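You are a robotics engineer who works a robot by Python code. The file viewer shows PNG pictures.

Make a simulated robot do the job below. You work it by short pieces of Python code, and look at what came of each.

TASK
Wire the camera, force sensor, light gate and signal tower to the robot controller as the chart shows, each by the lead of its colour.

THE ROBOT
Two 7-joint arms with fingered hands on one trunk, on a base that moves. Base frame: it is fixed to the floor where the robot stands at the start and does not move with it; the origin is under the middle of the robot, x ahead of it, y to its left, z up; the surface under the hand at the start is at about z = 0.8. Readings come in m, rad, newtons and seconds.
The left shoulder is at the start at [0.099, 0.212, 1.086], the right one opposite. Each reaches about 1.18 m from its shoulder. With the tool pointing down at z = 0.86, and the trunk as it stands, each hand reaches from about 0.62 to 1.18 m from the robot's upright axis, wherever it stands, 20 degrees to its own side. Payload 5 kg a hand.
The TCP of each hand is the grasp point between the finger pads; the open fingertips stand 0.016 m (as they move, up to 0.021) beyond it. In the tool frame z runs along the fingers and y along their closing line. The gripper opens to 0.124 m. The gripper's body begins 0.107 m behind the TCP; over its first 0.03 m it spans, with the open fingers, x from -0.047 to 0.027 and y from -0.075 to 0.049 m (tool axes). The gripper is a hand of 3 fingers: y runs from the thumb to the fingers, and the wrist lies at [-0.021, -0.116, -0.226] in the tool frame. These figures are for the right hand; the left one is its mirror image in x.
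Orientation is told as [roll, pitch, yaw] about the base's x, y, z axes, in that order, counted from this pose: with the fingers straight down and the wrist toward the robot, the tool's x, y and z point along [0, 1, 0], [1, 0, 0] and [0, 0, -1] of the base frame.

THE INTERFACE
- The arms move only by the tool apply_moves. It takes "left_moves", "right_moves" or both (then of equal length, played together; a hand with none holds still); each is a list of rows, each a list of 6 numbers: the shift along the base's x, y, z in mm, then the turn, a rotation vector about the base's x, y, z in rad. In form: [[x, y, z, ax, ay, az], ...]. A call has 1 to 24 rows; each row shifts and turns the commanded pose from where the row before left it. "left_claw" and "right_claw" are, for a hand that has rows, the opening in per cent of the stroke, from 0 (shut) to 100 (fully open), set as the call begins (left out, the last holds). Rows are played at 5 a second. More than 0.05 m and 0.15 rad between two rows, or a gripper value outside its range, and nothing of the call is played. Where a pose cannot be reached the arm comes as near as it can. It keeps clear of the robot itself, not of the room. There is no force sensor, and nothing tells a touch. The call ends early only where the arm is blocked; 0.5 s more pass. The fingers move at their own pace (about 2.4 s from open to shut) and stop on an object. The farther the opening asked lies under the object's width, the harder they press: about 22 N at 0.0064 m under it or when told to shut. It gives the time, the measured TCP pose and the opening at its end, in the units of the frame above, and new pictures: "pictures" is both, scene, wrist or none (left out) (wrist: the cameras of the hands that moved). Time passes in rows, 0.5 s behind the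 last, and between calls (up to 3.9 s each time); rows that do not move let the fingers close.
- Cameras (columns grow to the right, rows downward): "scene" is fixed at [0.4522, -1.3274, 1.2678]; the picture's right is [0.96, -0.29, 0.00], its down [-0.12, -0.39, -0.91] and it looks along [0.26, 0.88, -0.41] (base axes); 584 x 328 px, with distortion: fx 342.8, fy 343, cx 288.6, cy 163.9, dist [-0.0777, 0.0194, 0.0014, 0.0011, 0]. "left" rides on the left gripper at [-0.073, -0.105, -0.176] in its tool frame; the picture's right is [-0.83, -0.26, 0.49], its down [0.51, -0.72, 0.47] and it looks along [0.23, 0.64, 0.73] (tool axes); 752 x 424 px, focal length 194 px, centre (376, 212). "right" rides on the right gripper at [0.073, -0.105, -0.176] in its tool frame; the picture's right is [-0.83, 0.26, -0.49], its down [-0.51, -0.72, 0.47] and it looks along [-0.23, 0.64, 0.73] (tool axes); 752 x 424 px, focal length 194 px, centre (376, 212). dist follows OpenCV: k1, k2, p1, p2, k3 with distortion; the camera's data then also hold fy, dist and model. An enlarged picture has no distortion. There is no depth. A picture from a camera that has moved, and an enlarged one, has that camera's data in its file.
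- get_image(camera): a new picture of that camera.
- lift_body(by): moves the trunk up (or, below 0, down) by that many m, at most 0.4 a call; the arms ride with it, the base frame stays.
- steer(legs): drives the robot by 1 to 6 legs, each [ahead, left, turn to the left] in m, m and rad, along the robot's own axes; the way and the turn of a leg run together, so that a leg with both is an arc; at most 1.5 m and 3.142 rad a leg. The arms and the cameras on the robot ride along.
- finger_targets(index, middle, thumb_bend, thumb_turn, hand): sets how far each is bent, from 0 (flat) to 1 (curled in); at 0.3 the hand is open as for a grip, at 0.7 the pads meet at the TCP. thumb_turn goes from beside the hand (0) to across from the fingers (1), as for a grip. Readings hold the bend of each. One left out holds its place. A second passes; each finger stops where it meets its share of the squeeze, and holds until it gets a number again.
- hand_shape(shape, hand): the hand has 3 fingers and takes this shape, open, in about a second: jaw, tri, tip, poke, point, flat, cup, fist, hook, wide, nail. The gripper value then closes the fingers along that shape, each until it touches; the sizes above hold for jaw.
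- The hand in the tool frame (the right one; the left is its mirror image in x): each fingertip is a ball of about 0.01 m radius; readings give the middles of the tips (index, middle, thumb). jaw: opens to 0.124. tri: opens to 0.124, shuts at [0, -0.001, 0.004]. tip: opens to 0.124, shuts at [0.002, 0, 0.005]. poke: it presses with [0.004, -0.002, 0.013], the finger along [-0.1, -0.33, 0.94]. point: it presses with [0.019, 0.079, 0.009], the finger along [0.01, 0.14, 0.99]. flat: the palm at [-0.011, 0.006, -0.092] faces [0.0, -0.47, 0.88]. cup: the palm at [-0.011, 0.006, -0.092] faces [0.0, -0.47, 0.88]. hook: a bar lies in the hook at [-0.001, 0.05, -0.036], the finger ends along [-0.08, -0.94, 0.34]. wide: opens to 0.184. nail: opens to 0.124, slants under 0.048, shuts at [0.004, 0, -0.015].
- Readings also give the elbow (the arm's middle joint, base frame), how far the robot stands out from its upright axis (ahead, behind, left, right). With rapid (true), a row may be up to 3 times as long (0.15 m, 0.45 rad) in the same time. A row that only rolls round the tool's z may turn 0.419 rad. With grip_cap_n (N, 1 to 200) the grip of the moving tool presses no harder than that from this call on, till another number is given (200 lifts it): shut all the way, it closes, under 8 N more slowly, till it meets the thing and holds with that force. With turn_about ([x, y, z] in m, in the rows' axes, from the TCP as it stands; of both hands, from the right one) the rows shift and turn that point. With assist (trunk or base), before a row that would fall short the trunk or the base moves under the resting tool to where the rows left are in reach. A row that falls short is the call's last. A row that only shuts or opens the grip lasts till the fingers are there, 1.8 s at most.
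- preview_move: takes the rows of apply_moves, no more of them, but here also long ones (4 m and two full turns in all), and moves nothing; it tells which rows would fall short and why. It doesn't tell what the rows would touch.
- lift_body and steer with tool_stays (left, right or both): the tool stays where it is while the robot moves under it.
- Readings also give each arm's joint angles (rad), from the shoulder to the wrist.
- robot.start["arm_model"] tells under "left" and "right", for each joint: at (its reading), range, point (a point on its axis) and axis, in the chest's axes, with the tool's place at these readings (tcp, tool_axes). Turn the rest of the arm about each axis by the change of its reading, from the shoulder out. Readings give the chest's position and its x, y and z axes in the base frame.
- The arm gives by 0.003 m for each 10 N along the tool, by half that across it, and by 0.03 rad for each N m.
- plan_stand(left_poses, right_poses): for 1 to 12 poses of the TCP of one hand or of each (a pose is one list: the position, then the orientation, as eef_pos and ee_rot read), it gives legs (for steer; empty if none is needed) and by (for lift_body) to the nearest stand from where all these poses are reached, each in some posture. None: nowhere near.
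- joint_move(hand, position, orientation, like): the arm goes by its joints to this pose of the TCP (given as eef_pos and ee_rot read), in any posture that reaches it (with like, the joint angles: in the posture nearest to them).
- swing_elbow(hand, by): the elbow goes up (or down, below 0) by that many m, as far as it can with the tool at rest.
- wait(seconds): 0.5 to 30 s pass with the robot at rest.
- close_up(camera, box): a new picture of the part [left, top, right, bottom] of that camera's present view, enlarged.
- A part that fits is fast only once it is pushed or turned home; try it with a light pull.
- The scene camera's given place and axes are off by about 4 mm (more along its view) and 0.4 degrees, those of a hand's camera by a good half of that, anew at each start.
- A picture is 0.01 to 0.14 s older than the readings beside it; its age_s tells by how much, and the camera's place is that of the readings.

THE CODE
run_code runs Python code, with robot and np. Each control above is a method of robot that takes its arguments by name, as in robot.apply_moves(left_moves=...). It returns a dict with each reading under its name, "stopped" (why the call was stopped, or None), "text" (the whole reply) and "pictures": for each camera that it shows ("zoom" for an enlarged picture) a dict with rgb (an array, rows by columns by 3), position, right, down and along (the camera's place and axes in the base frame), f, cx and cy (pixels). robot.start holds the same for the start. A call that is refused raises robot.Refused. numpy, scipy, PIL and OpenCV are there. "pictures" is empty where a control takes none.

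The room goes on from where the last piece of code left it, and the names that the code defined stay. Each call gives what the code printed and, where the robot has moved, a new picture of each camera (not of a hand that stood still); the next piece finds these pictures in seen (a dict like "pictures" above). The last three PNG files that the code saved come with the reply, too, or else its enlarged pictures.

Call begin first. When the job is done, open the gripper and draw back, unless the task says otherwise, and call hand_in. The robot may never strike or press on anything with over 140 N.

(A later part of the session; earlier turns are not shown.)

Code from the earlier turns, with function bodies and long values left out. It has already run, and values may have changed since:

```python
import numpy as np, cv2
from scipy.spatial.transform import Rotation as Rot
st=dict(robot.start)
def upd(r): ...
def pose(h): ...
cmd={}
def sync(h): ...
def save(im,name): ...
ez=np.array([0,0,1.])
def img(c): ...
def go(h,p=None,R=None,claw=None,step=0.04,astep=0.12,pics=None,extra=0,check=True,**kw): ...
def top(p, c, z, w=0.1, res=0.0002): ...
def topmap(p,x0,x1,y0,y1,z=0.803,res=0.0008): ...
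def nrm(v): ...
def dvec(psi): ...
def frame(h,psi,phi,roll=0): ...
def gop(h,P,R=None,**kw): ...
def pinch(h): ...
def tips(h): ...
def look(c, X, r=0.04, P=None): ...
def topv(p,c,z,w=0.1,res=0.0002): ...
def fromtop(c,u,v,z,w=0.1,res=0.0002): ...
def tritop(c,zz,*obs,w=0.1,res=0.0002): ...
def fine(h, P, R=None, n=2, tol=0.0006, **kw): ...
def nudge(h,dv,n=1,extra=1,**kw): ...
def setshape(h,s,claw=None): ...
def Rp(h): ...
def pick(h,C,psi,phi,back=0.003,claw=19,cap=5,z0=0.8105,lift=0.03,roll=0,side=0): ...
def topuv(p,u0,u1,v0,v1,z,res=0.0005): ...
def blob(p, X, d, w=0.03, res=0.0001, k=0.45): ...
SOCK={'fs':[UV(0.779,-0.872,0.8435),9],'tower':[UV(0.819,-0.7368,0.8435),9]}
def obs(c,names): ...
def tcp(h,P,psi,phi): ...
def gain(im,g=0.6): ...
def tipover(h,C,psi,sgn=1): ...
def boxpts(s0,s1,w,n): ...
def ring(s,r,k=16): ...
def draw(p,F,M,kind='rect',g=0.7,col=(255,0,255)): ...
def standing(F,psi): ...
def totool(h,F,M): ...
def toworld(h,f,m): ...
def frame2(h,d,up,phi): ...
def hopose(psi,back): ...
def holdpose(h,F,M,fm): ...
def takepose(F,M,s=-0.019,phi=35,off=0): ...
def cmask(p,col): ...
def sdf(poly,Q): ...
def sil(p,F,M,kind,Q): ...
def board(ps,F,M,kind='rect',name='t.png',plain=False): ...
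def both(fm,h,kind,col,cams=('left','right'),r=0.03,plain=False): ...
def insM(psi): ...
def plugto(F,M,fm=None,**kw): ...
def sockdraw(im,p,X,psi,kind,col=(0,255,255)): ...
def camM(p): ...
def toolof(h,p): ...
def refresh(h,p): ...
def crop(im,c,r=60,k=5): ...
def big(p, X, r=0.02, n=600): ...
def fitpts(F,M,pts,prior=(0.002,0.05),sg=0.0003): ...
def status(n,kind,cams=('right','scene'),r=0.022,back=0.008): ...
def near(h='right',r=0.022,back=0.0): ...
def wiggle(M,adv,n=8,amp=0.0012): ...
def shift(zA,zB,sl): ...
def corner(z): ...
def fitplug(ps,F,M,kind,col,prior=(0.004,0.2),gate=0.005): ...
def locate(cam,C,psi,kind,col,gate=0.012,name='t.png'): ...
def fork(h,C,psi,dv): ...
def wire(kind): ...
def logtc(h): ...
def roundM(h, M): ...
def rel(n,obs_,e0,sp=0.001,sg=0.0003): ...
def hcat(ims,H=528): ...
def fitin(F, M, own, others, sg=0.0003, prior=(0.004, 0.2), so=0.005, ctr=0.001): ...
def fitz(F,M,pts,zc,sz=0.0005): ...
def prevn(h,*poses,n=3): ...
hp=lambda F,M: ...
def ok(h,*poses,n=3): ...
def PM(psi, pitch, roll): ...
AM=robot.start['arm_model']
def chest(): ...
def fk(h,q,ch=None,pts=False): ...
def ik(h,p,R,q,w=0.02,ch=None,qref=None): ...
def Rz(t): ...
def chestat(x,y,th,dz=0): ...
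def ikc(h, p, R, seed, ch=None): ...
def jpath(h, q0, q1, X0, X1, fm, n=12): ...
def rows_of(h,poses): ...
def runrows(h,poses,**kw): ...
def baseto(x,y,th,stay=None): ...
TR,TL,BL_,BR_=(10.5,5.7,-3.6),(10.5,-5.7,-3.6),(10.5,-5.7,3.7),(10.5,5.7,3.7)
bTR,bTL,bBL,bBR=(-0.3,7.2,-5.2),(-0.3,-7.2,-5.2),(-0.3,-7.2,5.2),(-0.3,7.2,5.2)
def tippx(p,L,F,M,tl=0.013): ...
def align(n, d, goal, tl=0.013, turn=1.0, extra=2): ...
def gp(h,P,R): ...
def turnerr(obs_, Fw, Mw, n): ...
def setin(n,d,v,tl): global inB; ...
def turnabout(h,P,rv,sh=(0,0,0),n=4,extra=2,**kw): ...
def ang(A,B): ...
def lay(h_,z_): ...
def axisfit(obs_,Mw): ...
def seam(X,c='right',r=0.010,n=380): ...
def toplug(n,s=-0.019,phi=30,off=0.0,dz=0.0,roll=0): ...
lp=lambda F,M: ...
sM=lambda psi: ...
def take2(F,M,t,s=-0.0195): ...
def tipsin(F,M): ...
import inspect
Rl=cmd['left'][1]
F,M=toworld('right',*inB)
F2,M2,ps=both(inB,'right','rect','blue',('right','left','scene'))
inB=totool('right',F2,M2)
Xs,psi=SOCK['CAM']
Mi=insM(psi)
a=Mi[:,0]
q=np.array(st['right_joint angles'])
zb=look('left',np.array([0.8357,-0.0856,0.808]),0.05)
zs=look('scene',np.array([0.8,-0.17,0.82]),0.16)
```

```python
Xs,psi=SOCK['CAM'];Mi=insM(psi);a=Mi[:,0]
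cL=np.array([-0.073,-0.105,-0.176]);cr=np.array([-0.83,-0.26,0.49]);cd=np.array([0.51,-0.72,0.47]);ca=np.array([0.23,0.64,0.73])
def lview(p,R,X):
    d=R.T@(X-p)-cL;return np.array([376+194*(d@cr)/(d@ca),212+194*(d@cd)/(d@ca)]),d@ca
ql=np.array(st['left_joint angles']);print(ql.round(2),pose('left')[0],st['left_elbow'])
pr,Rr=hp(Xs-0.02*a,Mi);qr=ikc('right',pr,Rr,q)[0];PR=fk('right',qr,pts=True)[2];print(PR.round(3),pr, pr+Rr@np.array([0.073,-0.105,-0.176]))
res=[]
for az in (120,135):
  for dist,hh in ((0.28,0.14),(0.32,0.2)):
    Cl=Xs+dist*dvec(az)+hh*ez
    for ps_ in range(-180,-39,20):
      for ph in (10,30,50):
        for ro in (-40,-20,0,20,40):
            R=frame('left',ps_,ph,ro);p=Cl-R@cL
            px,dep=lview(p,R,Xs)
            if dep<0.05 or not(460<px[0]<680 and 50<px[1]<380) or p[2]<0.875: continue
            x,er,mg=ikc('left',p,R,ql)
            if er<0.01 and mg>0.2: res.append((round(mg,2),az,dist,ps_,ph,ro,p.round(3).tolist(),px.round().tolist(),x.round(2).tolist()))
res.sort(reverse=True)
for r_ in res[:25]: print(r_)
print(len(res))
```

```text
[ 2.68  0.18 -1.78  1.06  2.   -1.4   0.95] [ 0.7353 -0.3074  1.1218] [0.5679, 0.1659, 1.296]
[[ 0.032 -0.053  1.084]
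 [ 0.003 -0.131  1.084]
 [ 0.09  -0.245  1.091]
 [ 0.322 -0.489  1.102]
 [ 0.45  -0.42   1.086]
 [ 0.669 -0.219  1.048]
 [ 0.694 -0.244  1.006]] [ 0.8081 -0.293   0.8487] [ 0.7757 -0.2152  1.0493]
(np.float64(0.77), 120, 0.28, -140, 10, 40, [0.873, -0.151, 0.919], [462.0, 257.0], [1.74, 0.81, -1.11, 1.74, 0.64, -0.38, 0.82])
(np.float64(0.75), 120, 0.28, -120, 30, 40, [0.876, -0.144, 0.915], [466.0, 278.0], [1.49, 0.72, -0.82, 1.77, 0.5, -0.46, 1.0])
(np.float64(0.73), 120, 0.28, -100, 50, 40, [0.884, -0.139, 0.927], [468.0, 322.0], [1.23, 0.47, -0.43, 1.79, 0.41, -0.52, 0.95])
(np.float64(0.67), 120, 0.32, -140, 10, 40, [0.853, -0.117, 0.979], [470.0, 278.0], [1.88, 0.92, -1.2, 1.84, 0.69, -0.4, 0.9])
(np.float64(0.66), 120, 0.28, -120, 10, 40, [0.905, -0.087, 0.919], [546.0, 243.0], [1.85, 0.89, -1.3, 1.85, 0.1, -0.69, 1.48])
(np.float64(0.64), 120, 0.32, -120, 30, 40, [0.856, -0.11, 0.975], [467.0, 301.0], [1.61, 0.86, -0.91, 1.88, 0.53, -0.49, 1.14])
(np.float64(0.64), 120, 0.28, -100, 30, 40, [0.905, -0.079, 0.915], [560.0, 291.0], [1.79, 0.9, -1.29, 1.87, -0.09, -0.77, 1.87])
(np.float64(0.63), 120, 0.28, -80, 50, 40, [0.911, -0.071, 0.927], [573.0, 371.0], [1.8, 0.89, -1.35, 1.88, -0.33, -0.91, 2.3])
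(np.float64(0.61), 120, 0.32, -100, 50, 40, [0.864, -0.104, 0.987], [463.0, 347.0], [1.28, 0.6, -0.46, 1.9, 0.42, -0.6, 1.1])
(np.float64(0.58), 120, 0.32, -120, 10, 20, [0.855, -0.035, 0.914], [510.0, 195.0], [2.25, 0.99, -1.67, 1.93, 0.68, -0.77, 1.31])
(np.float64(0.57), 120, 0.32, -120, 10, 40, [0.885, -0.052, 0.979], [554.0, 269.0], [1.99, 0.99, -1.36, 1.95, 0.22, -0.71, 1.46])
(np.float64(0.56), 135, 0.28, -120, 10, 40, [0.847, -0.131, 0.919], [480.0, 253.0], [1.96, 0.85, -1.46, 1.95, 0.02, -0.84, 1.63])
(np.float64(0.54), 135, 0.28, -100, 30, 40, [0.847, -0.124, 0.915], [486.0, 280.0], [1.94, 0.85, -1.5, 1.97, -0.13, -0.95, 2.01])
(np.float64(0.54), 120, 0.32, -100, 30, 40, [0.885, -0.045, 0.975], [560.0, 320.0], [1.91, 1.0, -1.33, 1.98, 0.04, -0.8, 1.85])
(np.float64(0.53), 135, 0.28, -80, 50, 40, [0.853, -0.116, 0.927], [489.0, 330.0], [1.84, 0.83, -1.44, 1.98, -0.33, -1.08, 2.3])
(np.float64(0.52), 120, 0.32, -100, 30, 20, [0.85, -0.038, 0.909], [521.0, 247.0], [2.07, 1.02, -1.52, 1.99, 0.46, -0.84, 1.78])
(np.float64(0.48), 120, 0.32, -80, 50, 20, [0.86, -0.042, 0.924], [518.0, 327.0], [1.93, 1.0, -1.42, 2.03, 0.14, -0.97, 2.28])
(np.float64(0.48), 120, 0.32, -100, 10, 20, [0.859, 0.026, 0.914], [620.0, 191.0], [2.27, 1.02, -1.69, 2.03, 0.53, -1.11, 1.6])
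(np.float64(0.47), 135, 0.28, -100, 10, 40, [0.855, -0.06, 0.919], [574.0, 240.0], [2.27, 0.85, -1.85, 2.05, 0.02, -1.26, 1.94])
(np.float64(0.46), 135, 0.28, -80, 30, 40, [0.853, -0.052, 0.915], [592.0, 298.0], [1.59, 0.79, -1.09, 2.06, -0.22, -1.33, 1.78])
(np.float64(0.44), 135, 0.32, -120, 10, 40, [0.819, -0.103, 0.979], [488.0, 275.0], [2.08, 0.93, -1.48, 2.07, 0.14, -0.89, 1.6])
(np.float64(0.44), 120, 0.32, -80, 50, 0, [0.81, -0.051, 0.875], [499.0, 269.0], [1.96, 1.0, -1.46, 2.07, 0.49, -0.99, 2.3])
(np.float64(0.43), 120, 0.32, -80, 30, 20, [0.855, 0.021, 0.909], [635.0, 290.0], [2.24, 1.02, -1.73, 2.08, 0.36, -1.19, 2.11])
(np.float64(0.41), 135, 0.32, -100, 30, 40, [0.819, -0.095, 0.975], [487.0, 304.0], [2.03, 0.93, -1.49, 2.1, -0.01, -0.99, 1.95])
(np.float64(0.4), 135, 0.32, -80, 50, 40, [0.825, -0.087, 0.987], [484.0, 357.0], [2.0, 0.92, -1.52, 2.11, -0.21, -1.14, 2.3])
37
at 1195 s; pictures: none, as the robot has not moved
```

```python
Rv=frame('left',-120,10,40);pv=Xs+0.30*dvec(120)+0.17*ez-Rv@cL;print(pv)
sync('left');p0,R0l=cmd['left']
Rm=Rot.from_rotvec(0.5*Rot.from_matrix(Rv@R0l.T).as_rotvec()).as_matrix()@R0l
print(np.degrees(Rot.from_matrix(Rv@R0l.T).as_rotvec()))
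w1=(p0+np.array([0.03,0.10,0.02]),R0l);w2=(np.array([0.84,-0.08,1.08]),Rv)
print(ok('left',w1,w2,(pv,Rv)))
go('left',*w1);go('left',*w2);r=go('left',pv,Rv,pics='both',extra=1)
print(np.round(st['left_joint angles'],2),st['left_elbow'])
```

```text
[ 0.8948 -0.0694  0.9494]
[-27.2305 -62.3667  -1.3802]
(True, 'every row is in reach')
  track err mm [-1.5 -1.1  4.3] deg [0. 0. 0.]
[ 2.17  0.95 -1.66  1.9   0.06 -0.68  1.73] [0.5648, 0.5079, 1.0715]
at 1201 s; pictures: scene, left
```

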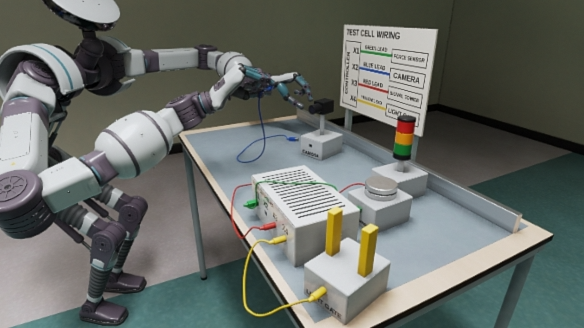

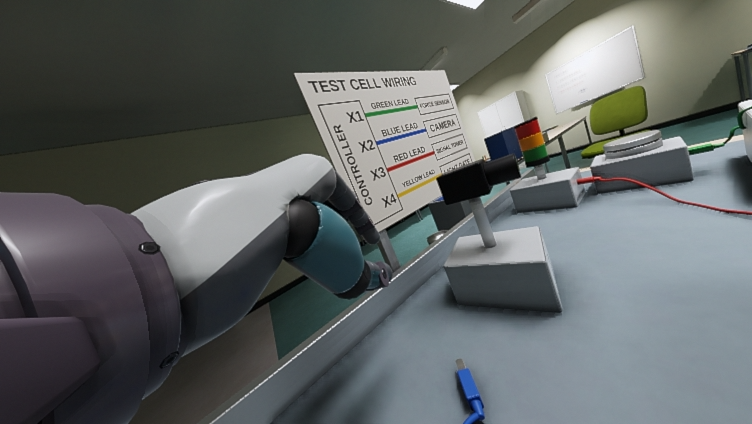

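```python
sync('right')
print(ok('right',hp(Xs-0.12*a+0.14*ez,Mi),hp(Xs-0.06*a+0.02*ez,Mi),hp(Xs,Mi)))
r=plugto(Xs-0.12*a+0.14*ez,Mi,pics='both',extra=1,astep=0.1)
print(np.round(st['right_joint angles'],2),st['right_gripper_width'])
F2,M2,ps=both(inB,'right','rect','blue',('right','left','scene'))
```

```text
(True, 'every row is in reach')
[ 1.78  0.56 -0.76  1.88  0.56 -2.02  1.95] 0.0087
fit shift mm (axis,wide,narrow) [-1.4  4.1  0.3] turn deg [ 5.  -2.7 15.7]
at 1205 s; pictures: scene, right, t.png
```

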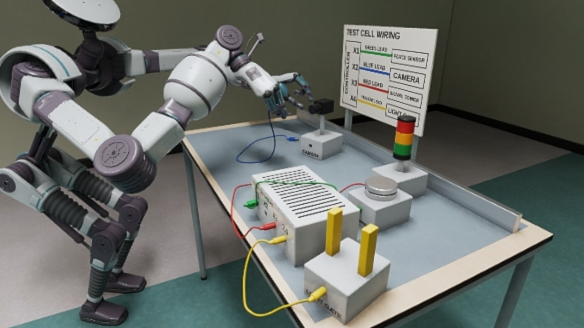

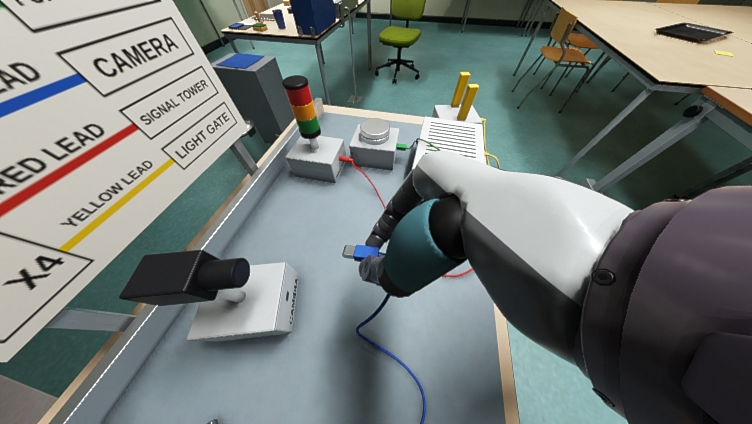

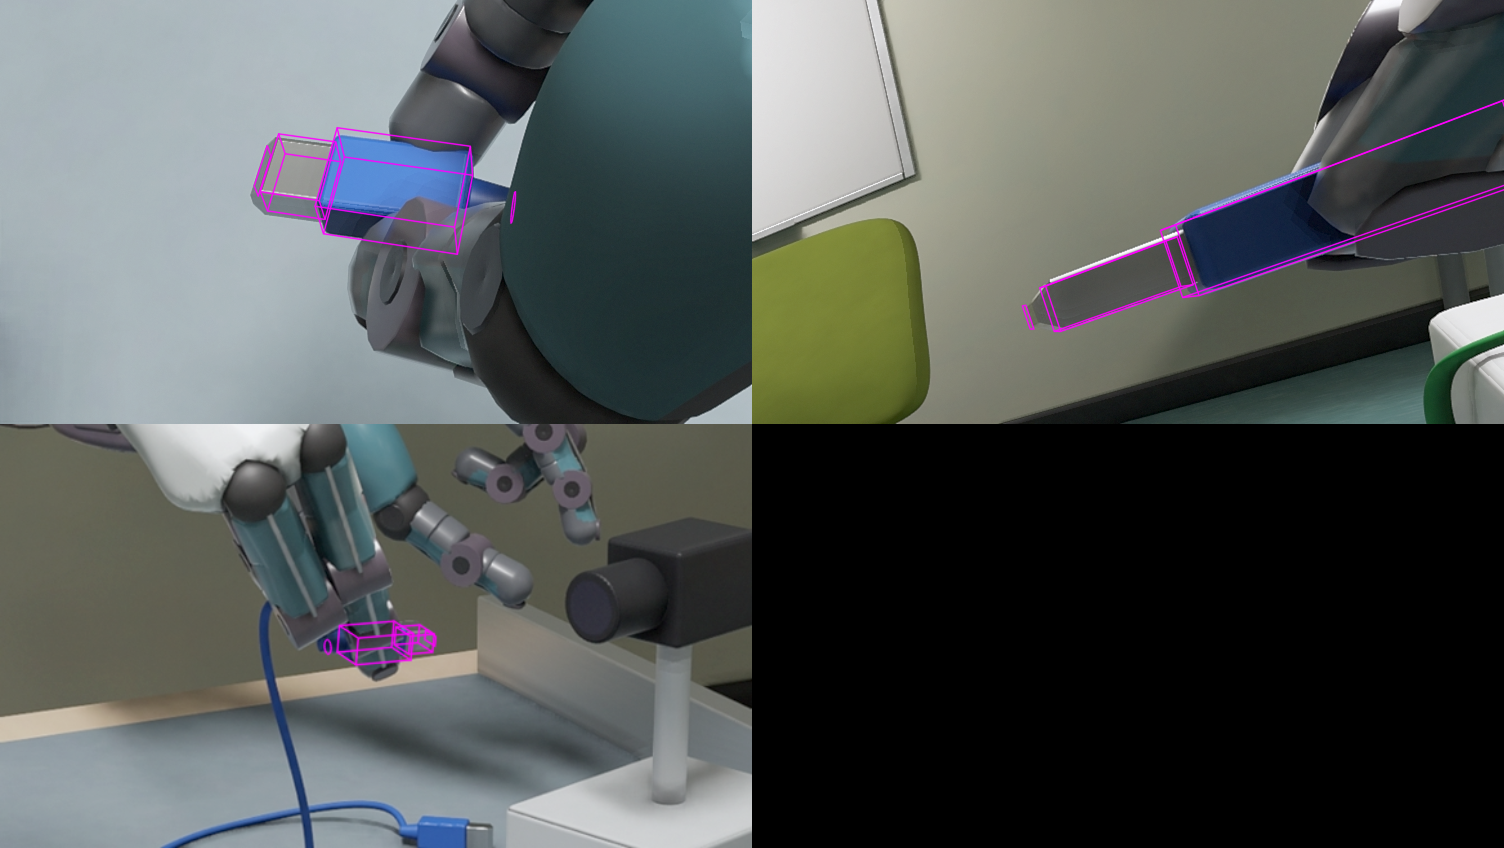

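```python
inB=totool('right',F2,M2)
print('plug in pinch frame',np.degrees(Rot.from_matrix((frame2('right',M2[:,0],-M2[:,2],35)).T@pose('right')[1]).as_rotvec()).round(1))
print(st['right_elbow'])
r=upd(robot.swing_elbow(hand='right',by=0.18));print(r['text'][:200]);print(st['right_elbow'],np.round(st['right_joint angles'],2))
sync('right')
print(ok('right',hp(Xs-0.07*a+0.02*ez,Mi),hp(Xs,Mi)))
r=plugto(Xs-0.08*a+0.03*ez,Mi,step=0.025)
r=plugto(Xs-0.04*a,Mi,step=0.015,pics='both',extra=1)
print(st['right_elbow'],np.round(st['right_joint angles'],2))
F2,M2,ps=both(inB,'right','rect','blue',('right','left','scene'))
```

```text
plug in pinch frame [ 3.7 -2.4  1.6]
[0.2893, -0.4875, 0.935]
clock: 1206.6
left_eef_pos: [0.8941, -0.0722, 0.9499]
left_ee_rot: [-0.244, -0.753, -0.422]
left_gripper_width: 0.0228
left_shape: tip
left_bend: [0.6, 0.93, 0.62, 1.0]
left_fingertips: [[-0.0019, 0.0
[0.2443, -0.5434, 1.1154] [ 2.3   0.77 -1.45  1.88  0.99 -1.68  2.31]
(True, 'every row is in reach')
[0.2676, -0.5292, 1.0402] [ 2.11  0.7  -1.54  1.8   0.72 -1.32  2.21]
fit shift mm (axis,wide,narrow) [-2.1 -6.1 -3.6] turn deg [  4.   -9.5 -42.9]
at 1209 s; pictures: scene, right, t.png
```

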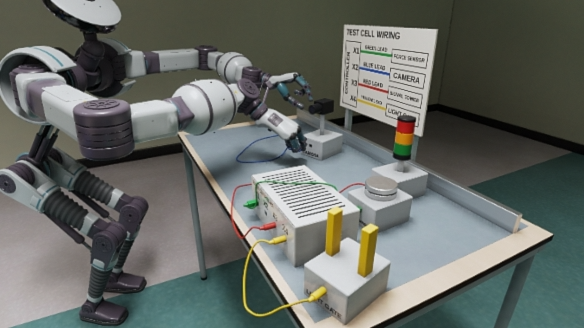

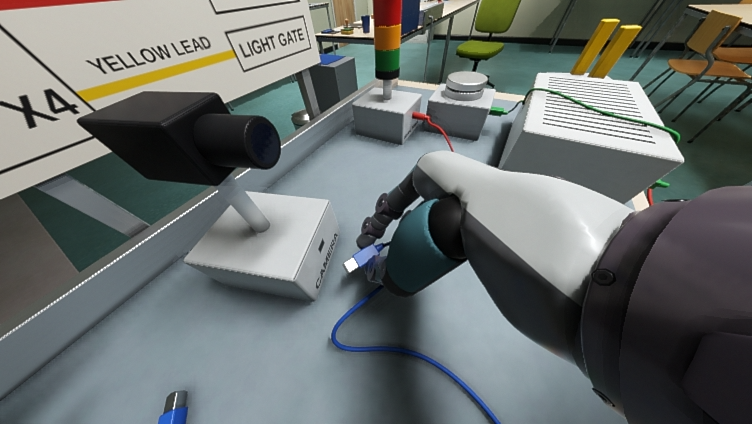

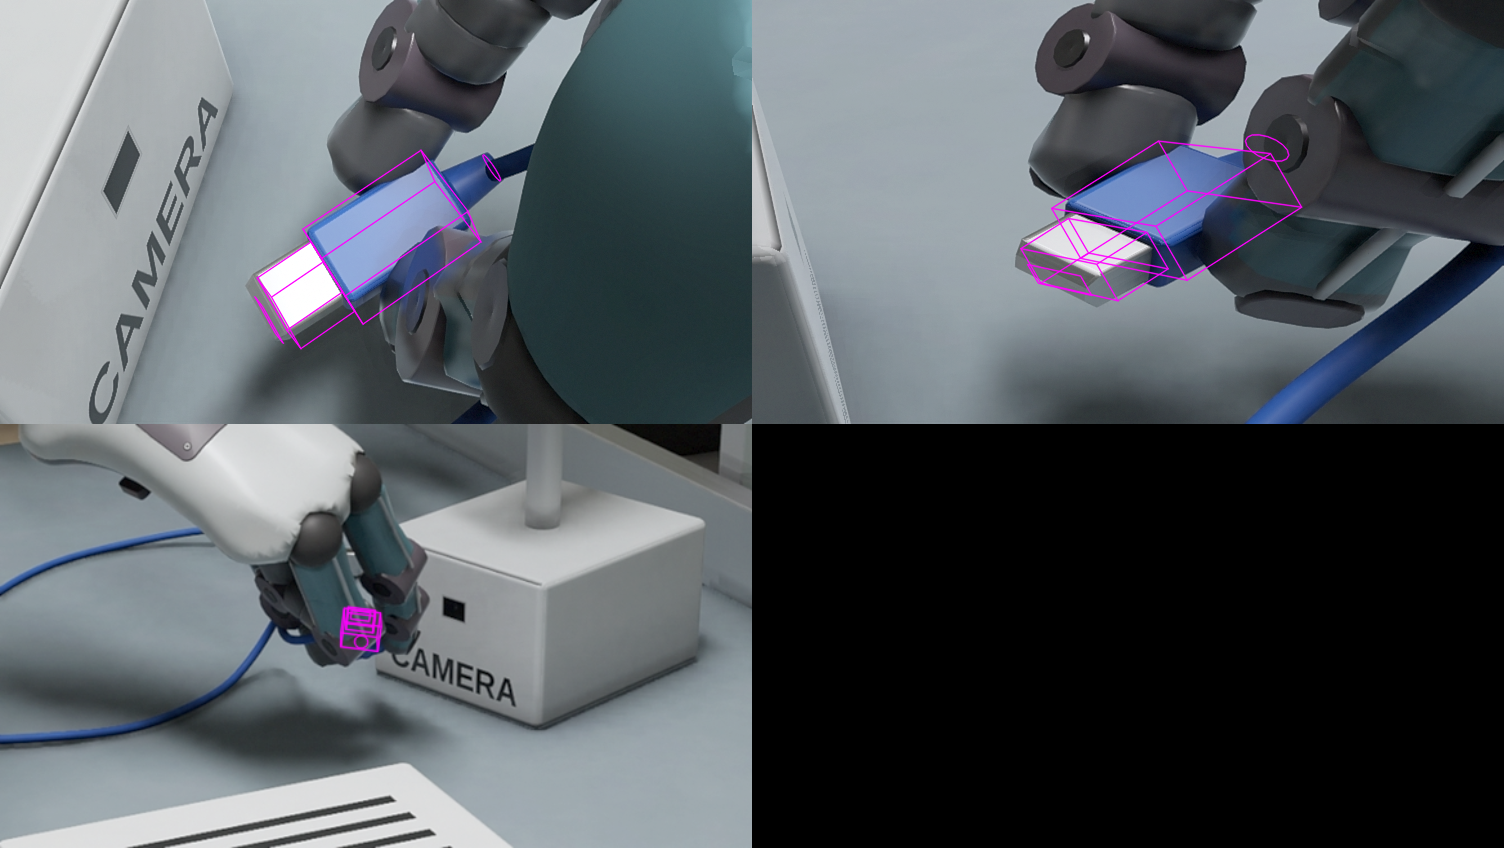

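```python
print(st['right_gripper_width'],st['right_bend'],st['right_fingertips'])
print(tipsin(F2,M2)*1000, np.linalg.norm(np.diff(tips('right')[[0,2]],axis=0)))
Fo,Mo=toworld('right',*inB);print(tipsin(Fo,Mo)*1000, (tips('right')[1]-Fo)@Mo*1000)
ps=[look(c,Fo-0.04*a,0.06) for c in ('left','scene')]
save(np.hstack([gain(big(p,Fo-0.04*a,0.06,750)['rgb'],0.7) for p in ps]),'t.png')
```

```text
0.0065 [0.7, 1.0, 0.66, 1.0] [[0.0131, 0.0086, 0.0046], [-0.0114, -0.0033, -0.0719], [-0.0057, -0.0137, 0.0015]]
[[-20.17    14.2501  -3.8758]
 [-14.2274 -12.9417   5.3778]] 0.02933155297627457
[[ -9.9174   9.5566  -6.6257]
 [-25.4964 -14.425   -0.1052]] [-70.939   -4.9838 -58.1917]
at 1209 s; pictures: t.png
```

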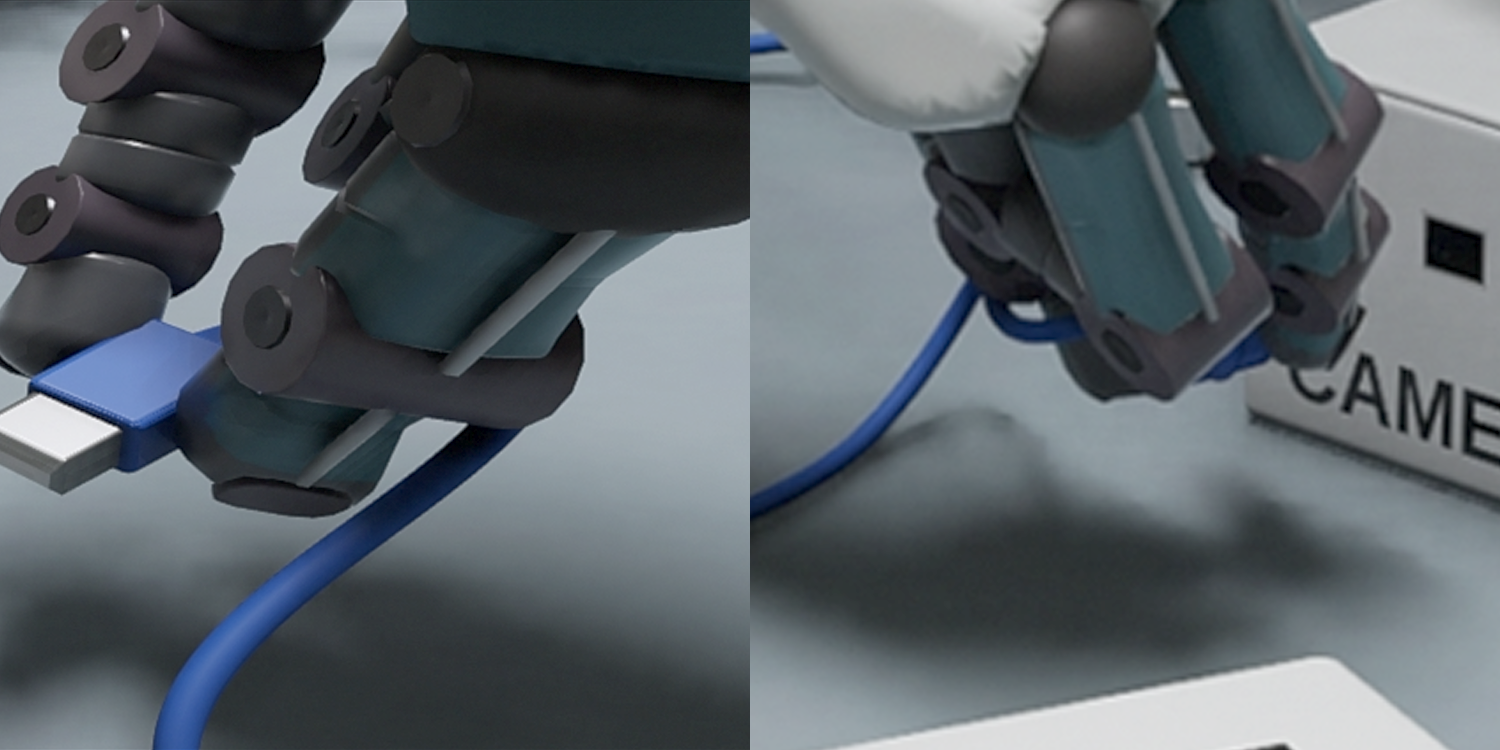

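```python
nudge('right',-0.015*a-0.018*ez,n=3)
print(st['right_fingertips'],st['right_bend'])
for cap in (12,8):
    nudge('right',(0,0,0),extra=4,right_claw=0,grip_cap_n=cap);print(cap,st['right_gripper_width'],st['right_fingertips'],st['right_bend'])
Fo,Mo=toworld('right',*inB)
ps=[look(c,Fo-0.01*a,0.035) for c in ('right','left')]
save(np.hstack([draw(big(p,Fo-0.01*a,0.035,750),Fo,Mo,'rect') for p in ps]),'t.png')
```

```text
[[0.0131, 0.0086, 0.0046], [-0.0114, -0.0033, -0.0719], [-0.0057, -0.0137, 0.0015]] [0.7, 1.0, 0.66, 1.0]
12 0.003 [[0.004, 0.0108, 0.0064], [-0.0114, -0.0033, -0.0719], [-0.0051, -0.0182, 0.0031]] [0.67, 1.0, 0.66, 1.0]
8 0.0012 [[0.0033, 0.0113, 0.0057], [-0.0114, -0.0033, -0.0719], [-0.0034, -0.0183, 0.0037]] [0.65, 1.0, 0.68, 1.0]
at 1213 s; pictures: scene, right, t.png
```

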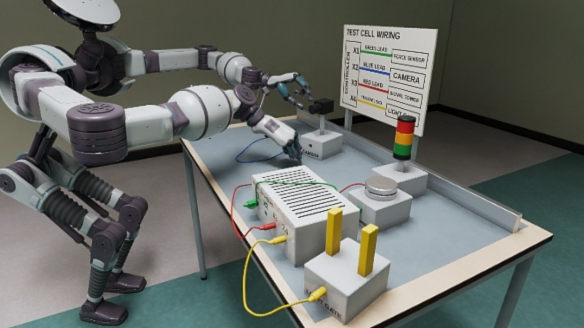

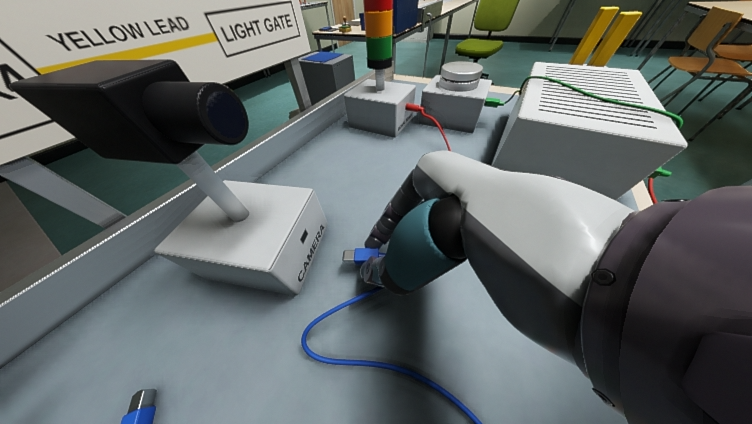

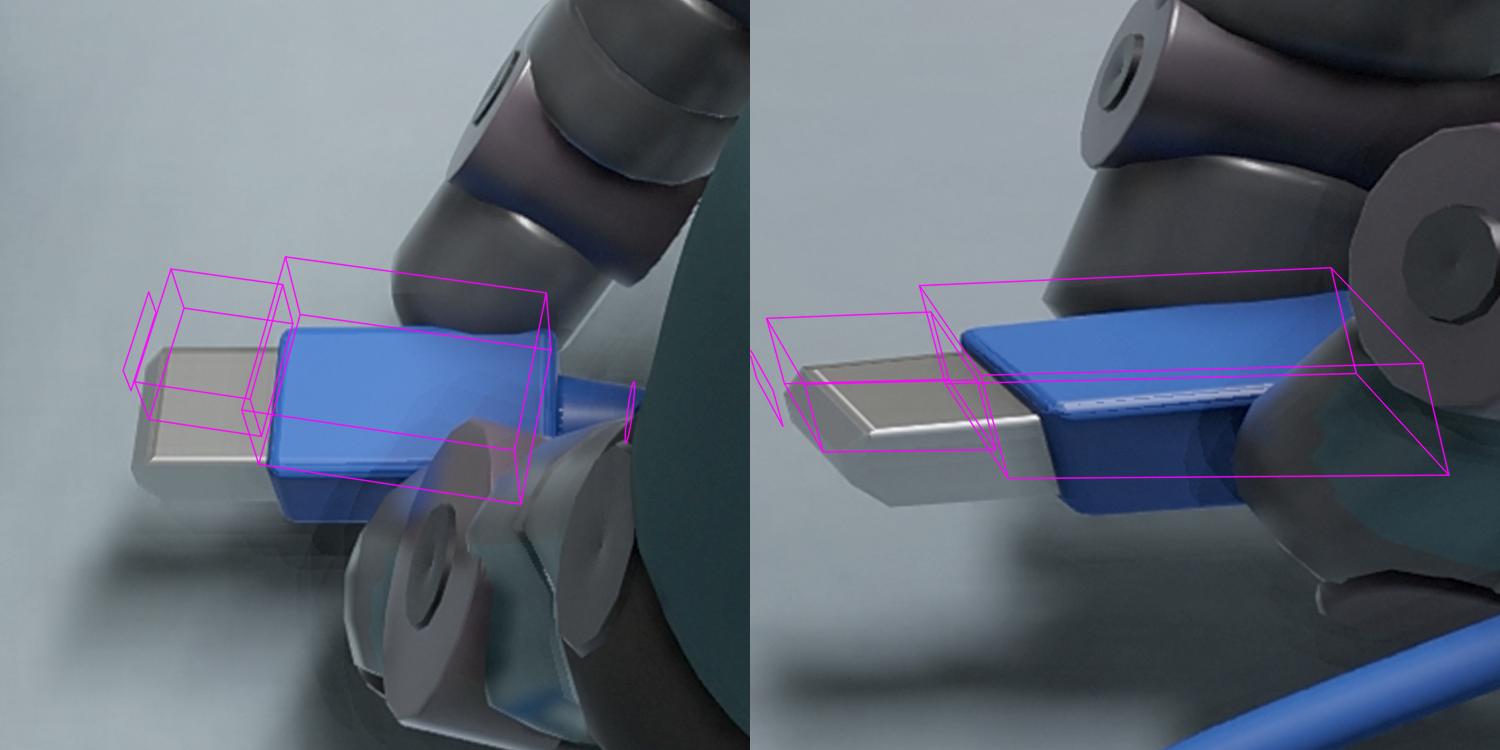

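```python
nudge('right',(0,0,0),extra=3,right_claw=0,grip_cap_n=11);print(st['right_fingertips'])
sync('left');Rv2=Rz(np.radians(10))@cmd['left'][1];pv2=Xs+0.29*dvec(134)+0.15*ez-Rv2@cL;print(pv2,lview(pv2,Rv2,Xs))
go('left',pv2,Rv2,extra=1)
sync('right')
F2,M2,ps=both(inB,'right','rect','blue',('right','left'));inB=totool('right',F2,M2)
r=plugto(Xs-0.04*a,Mi,step=0.012)
r=plugto(Xs-0.024*a,Mi,step=0.008,extra=2);print(st['right_fingertips'])
ps,bp,e=status('CAM','rect',('right','left','scene'))
```

```text
[[0.0033, 0.0113, 0.0057], [-0.0114, -0.0033, -0.0719], [-0.0034, -0.0183, 0.0037]]
[ 0.8503 -0.0857  0.9292] (array([526.1471, 248.0684]), np.float64(0.2548358345840686))
fit shift mm (axis,wide,narrow) [-2.  -3.5  2.4] turn deg [11.1 -3.5 -8.9]
[[0.0033, 0.0113, 0.0057], [-0.0114, -0.0033, -0.0719], [-0.0034, -0.0183, 0.0037]]
tip-socket mm (along,right,down) [-11.3  -1.4  -1.2] turn deg [-0.2  0.2  0. ] w 0.0011
at 1217 s; pictures: scene, right, left, t.png
```

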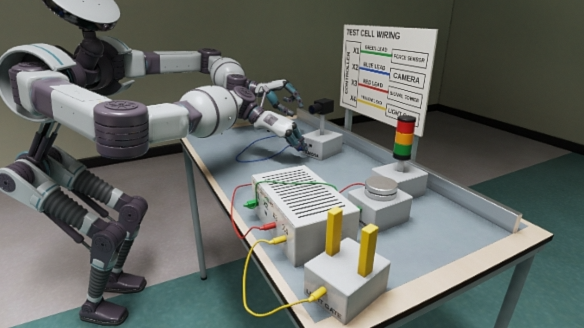

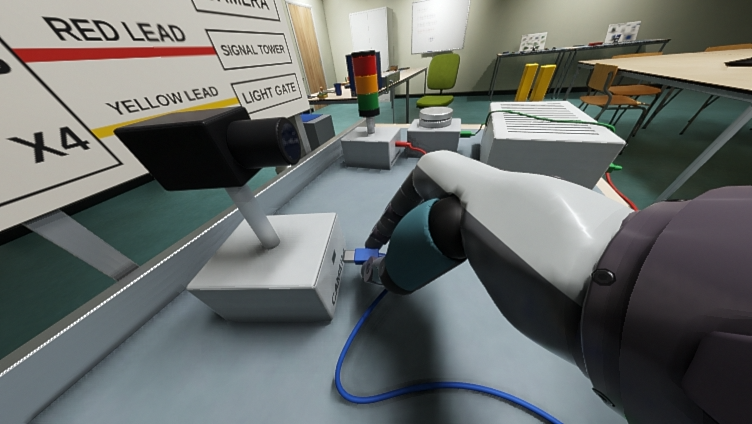

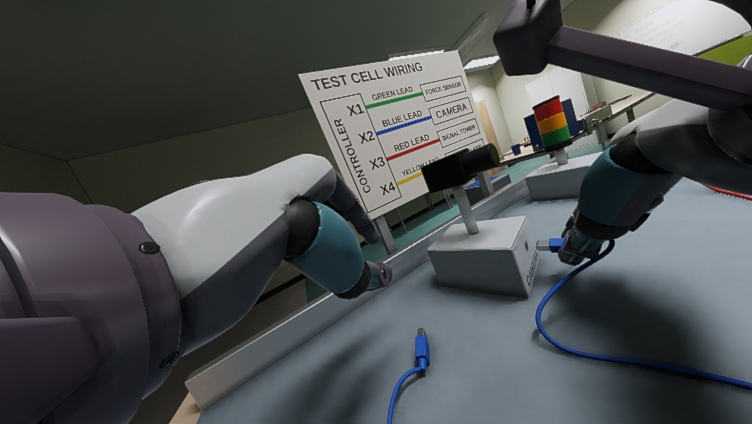

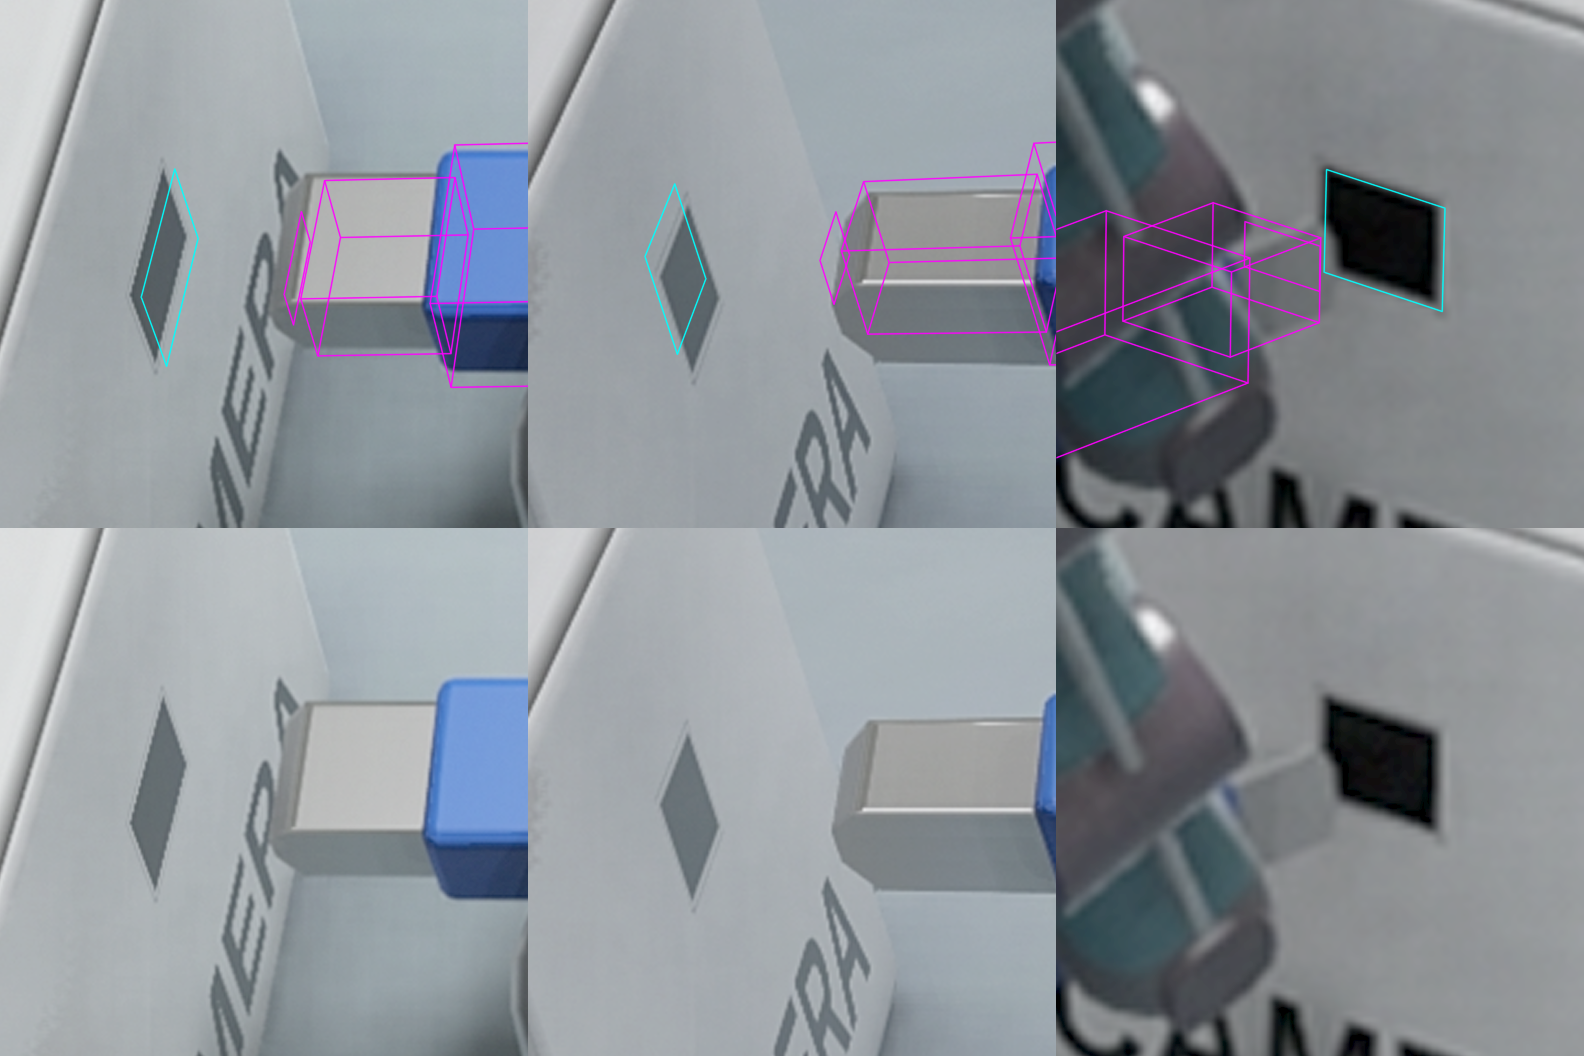

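```python
print(TR,TL,BL_,BR_,bTR,bTL,bBL,bBR)
Fw,Mw=toworld('right',*inB)
L0=[(311,175,TR),(294,301,TL),(297,346,BL_),(441,152,bTR),(424,313,bTL),(442,371,bBL)]
L1=[(349,192,TR),(335,283,TL),(347,361,BL_),(518,167,bTR),(508,283,bTL)]
F3,M3=fitin(Fw,Mw,(bp[0],L0),[(bp[1],L1)])
print('turn',np.degrees(Rot.from_matrix(Mi.T@M3).as_rotvec()).round(1))
t0=tippx(bp[0],L0[:3],F3,M3);t1=tippx(bp[1],L1[:3],F3,M3);print(t0,t1)
e=(F3+0.013*M3[:,0]-Xs)@Mi;print(e*1000)
d=rel('CAM',[(bp[0],(159,265),t0),(bp[1],(162,287.5),t1)],e)
save(np.hstack([draw(p,F3,M3,'rect') for p in bp]),'t.png')
```

```text
(10.5, 5.7, -3.6) (10.5, -5.7, -3.6) (10.5, -5.7, 3.7) (10.5, 5.7, 3.7) (-0.3, 7.2, -5.2) (-0.3, -7.2, -5.2) (-0.3, -7.2, 5.2) (-0.3, 7.2, 5.2)
shift [ 1.1 -0.7 -1.3] turn [-10.    5.1  -0.7] sd [0.4 0.9 1.2] [1.4 1.2 0.9] offs [2.3 2.8] rms 0.73
tips [[-19.1, 14.5, -3.1], [-18.5, -15.9, -1.7]]
turn [-10.2   5.3  -0.7]
[274.9236 258.4488] [309.693  274.0921]
[-10.2222  -2.3761  -3.6806]
pictures only [-10.3  -0.5  -1.1] with model [-10.7  -1.6  -2. ]
at 1217 s; pictures: t.png
```

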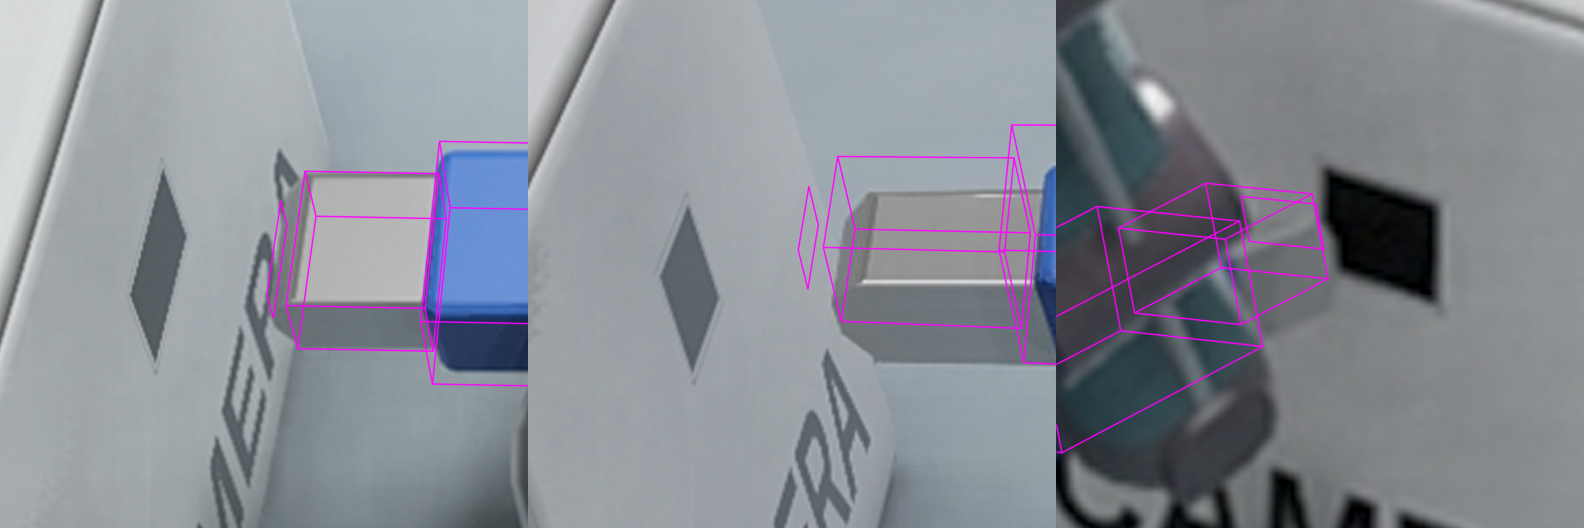

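```python
L2=[(262,224,TR),(275,309,BR_)]
F3,M3=fitin(Fw,Mw,(bp[0],L0),[(bp[1],L1),(bp[2],L2)],so=0.003)
print('turn',np.degrees(Rot.from_matrix(Mi.T@M3).as_rotvec()).round(1))
t0=tippx(bp[0],L0[:3],F3,M3);t1=tippx(bp[1],L1[:3],F3,M3);t2=tippx(bp[2],L2,F3,M3);print(t0,t1,t2)
e=(F3+0.013*M3[:,0]-Xs)@Mi;print(e*1000)
d=rel('CAM',[(bp[0],(159,265),t0),(bp[1],(162,287.5),t1),(bp[2],(325.5,236.5),t2)],e,sp=0.003)
inB=totool('right',F3,M3)
align('CAM',d,(-4.5,0,0));print(st['right_fingertips'])
ps,bp,e=status('CAM','rect',('right','left','scene'))
```

```text
shift [ 1.4  0.2 -0.1] turn [-10.    5.   -0.5] sd [0.3 0.8 1. ] [1.4 1.2 0.9] offs [2.2 2.1 0.1 1. ] rms 0.81
tips [[-19.3, 13.9, -4.4], [-18.7, -16.5, -3.1]]
turn [-10.2   5.2  -0.5]
[275.2591 258.4896] [310.0071 273.9841] [237.4131 250.486 ]
[-9.9044 -1.408  -2.4205]
pictures only [-10.4  -0.7  -1.3] with model [-10.4  -0.7  -1.3]
[[0.0033, 0.0113, 0.0057], [-0.0114, -0.0033, -0.0719], [-0.0034, -0.0183, 0.0037]]
tip-socket mm (along,right,down) [-4.5 -0.3 -0.8] turn deg [ 0.3 -0.1  0.2] w 0.0011
at 1218 s; pictures: scene, right, t.png
```

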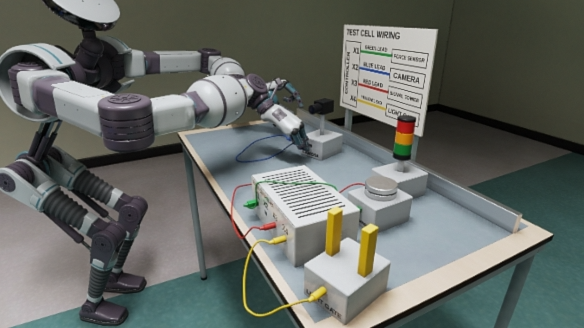

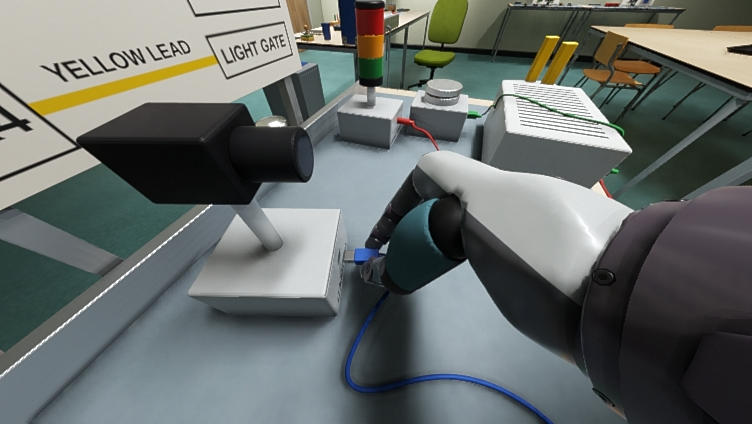

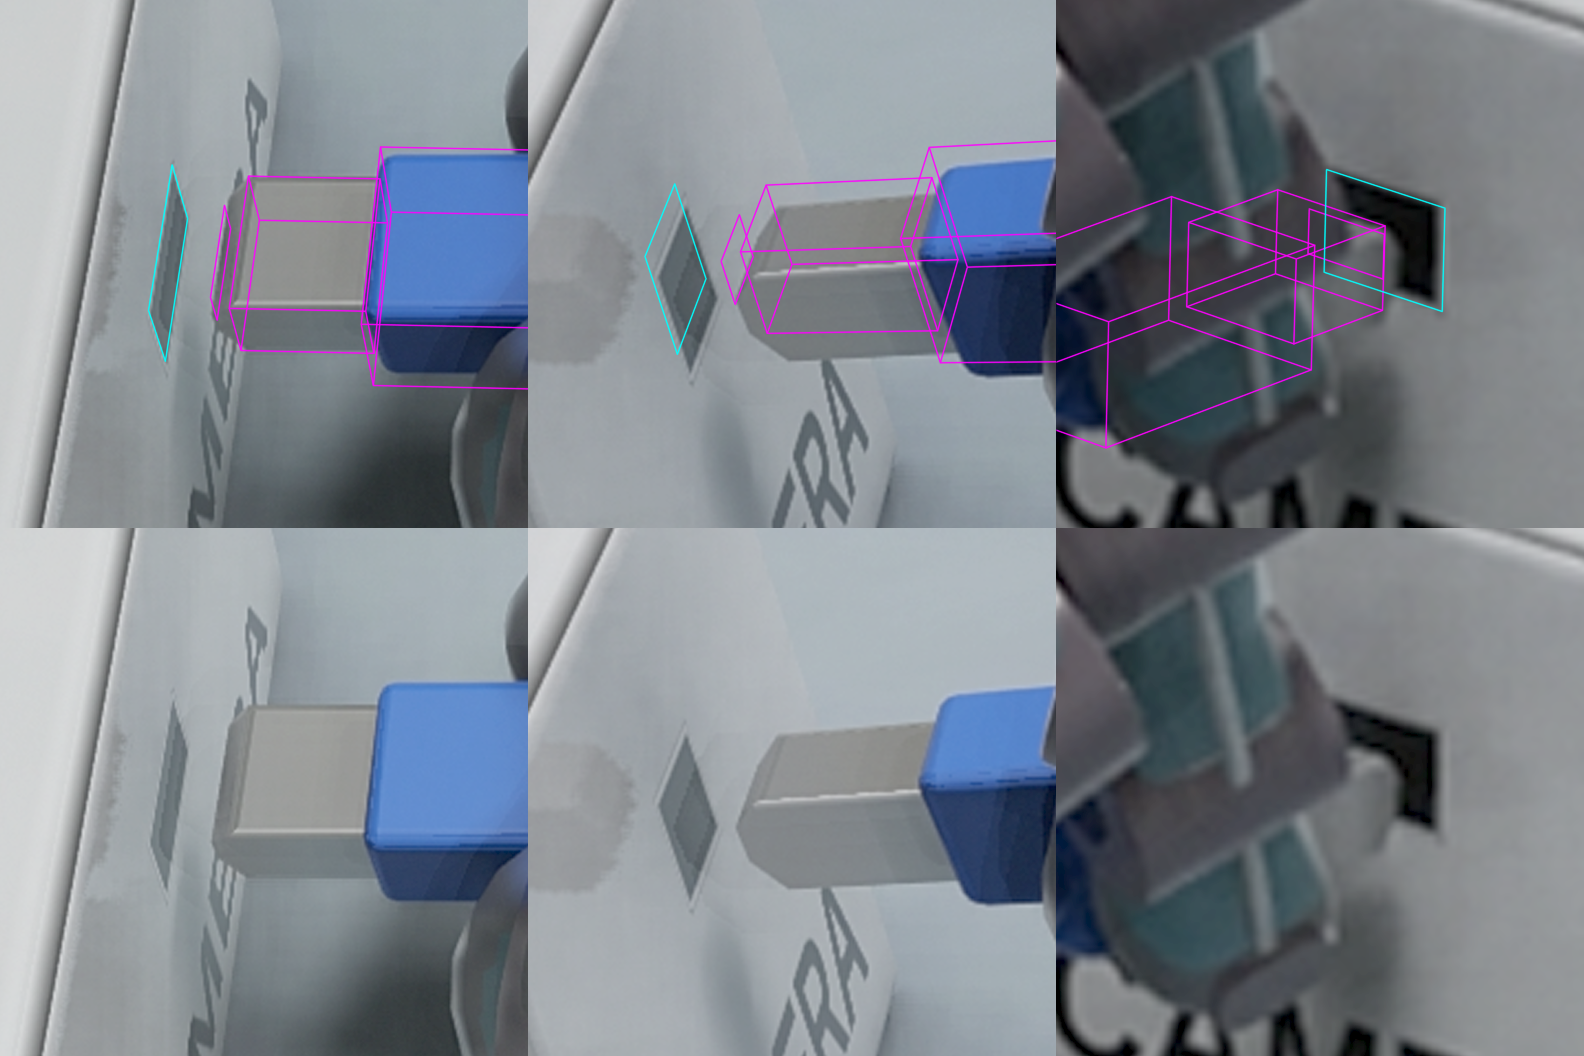

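```python
Lref=img('left')
nudge('right',0.003*a,n=2,extra=0)
wiggle(Mi,0.0065,n=8,amp=0.0005);print(st['right_fingertips'])
ps,bp,e=status('CAM','rect',('right','left','scene'))
```

```text
[[0.0033, 0.0113, 0.0057], [-0.0114, -0.0033, -0.0719], [-0.0045, -0.0173, 0.0028]]
tip-socket mm (along,right,down) [ 4.3  0.6 -1.2] turn deg [ 0.2 -0.2  0.1] w 0.0011
at 1221 s; pictures: scene, right, t.png
```

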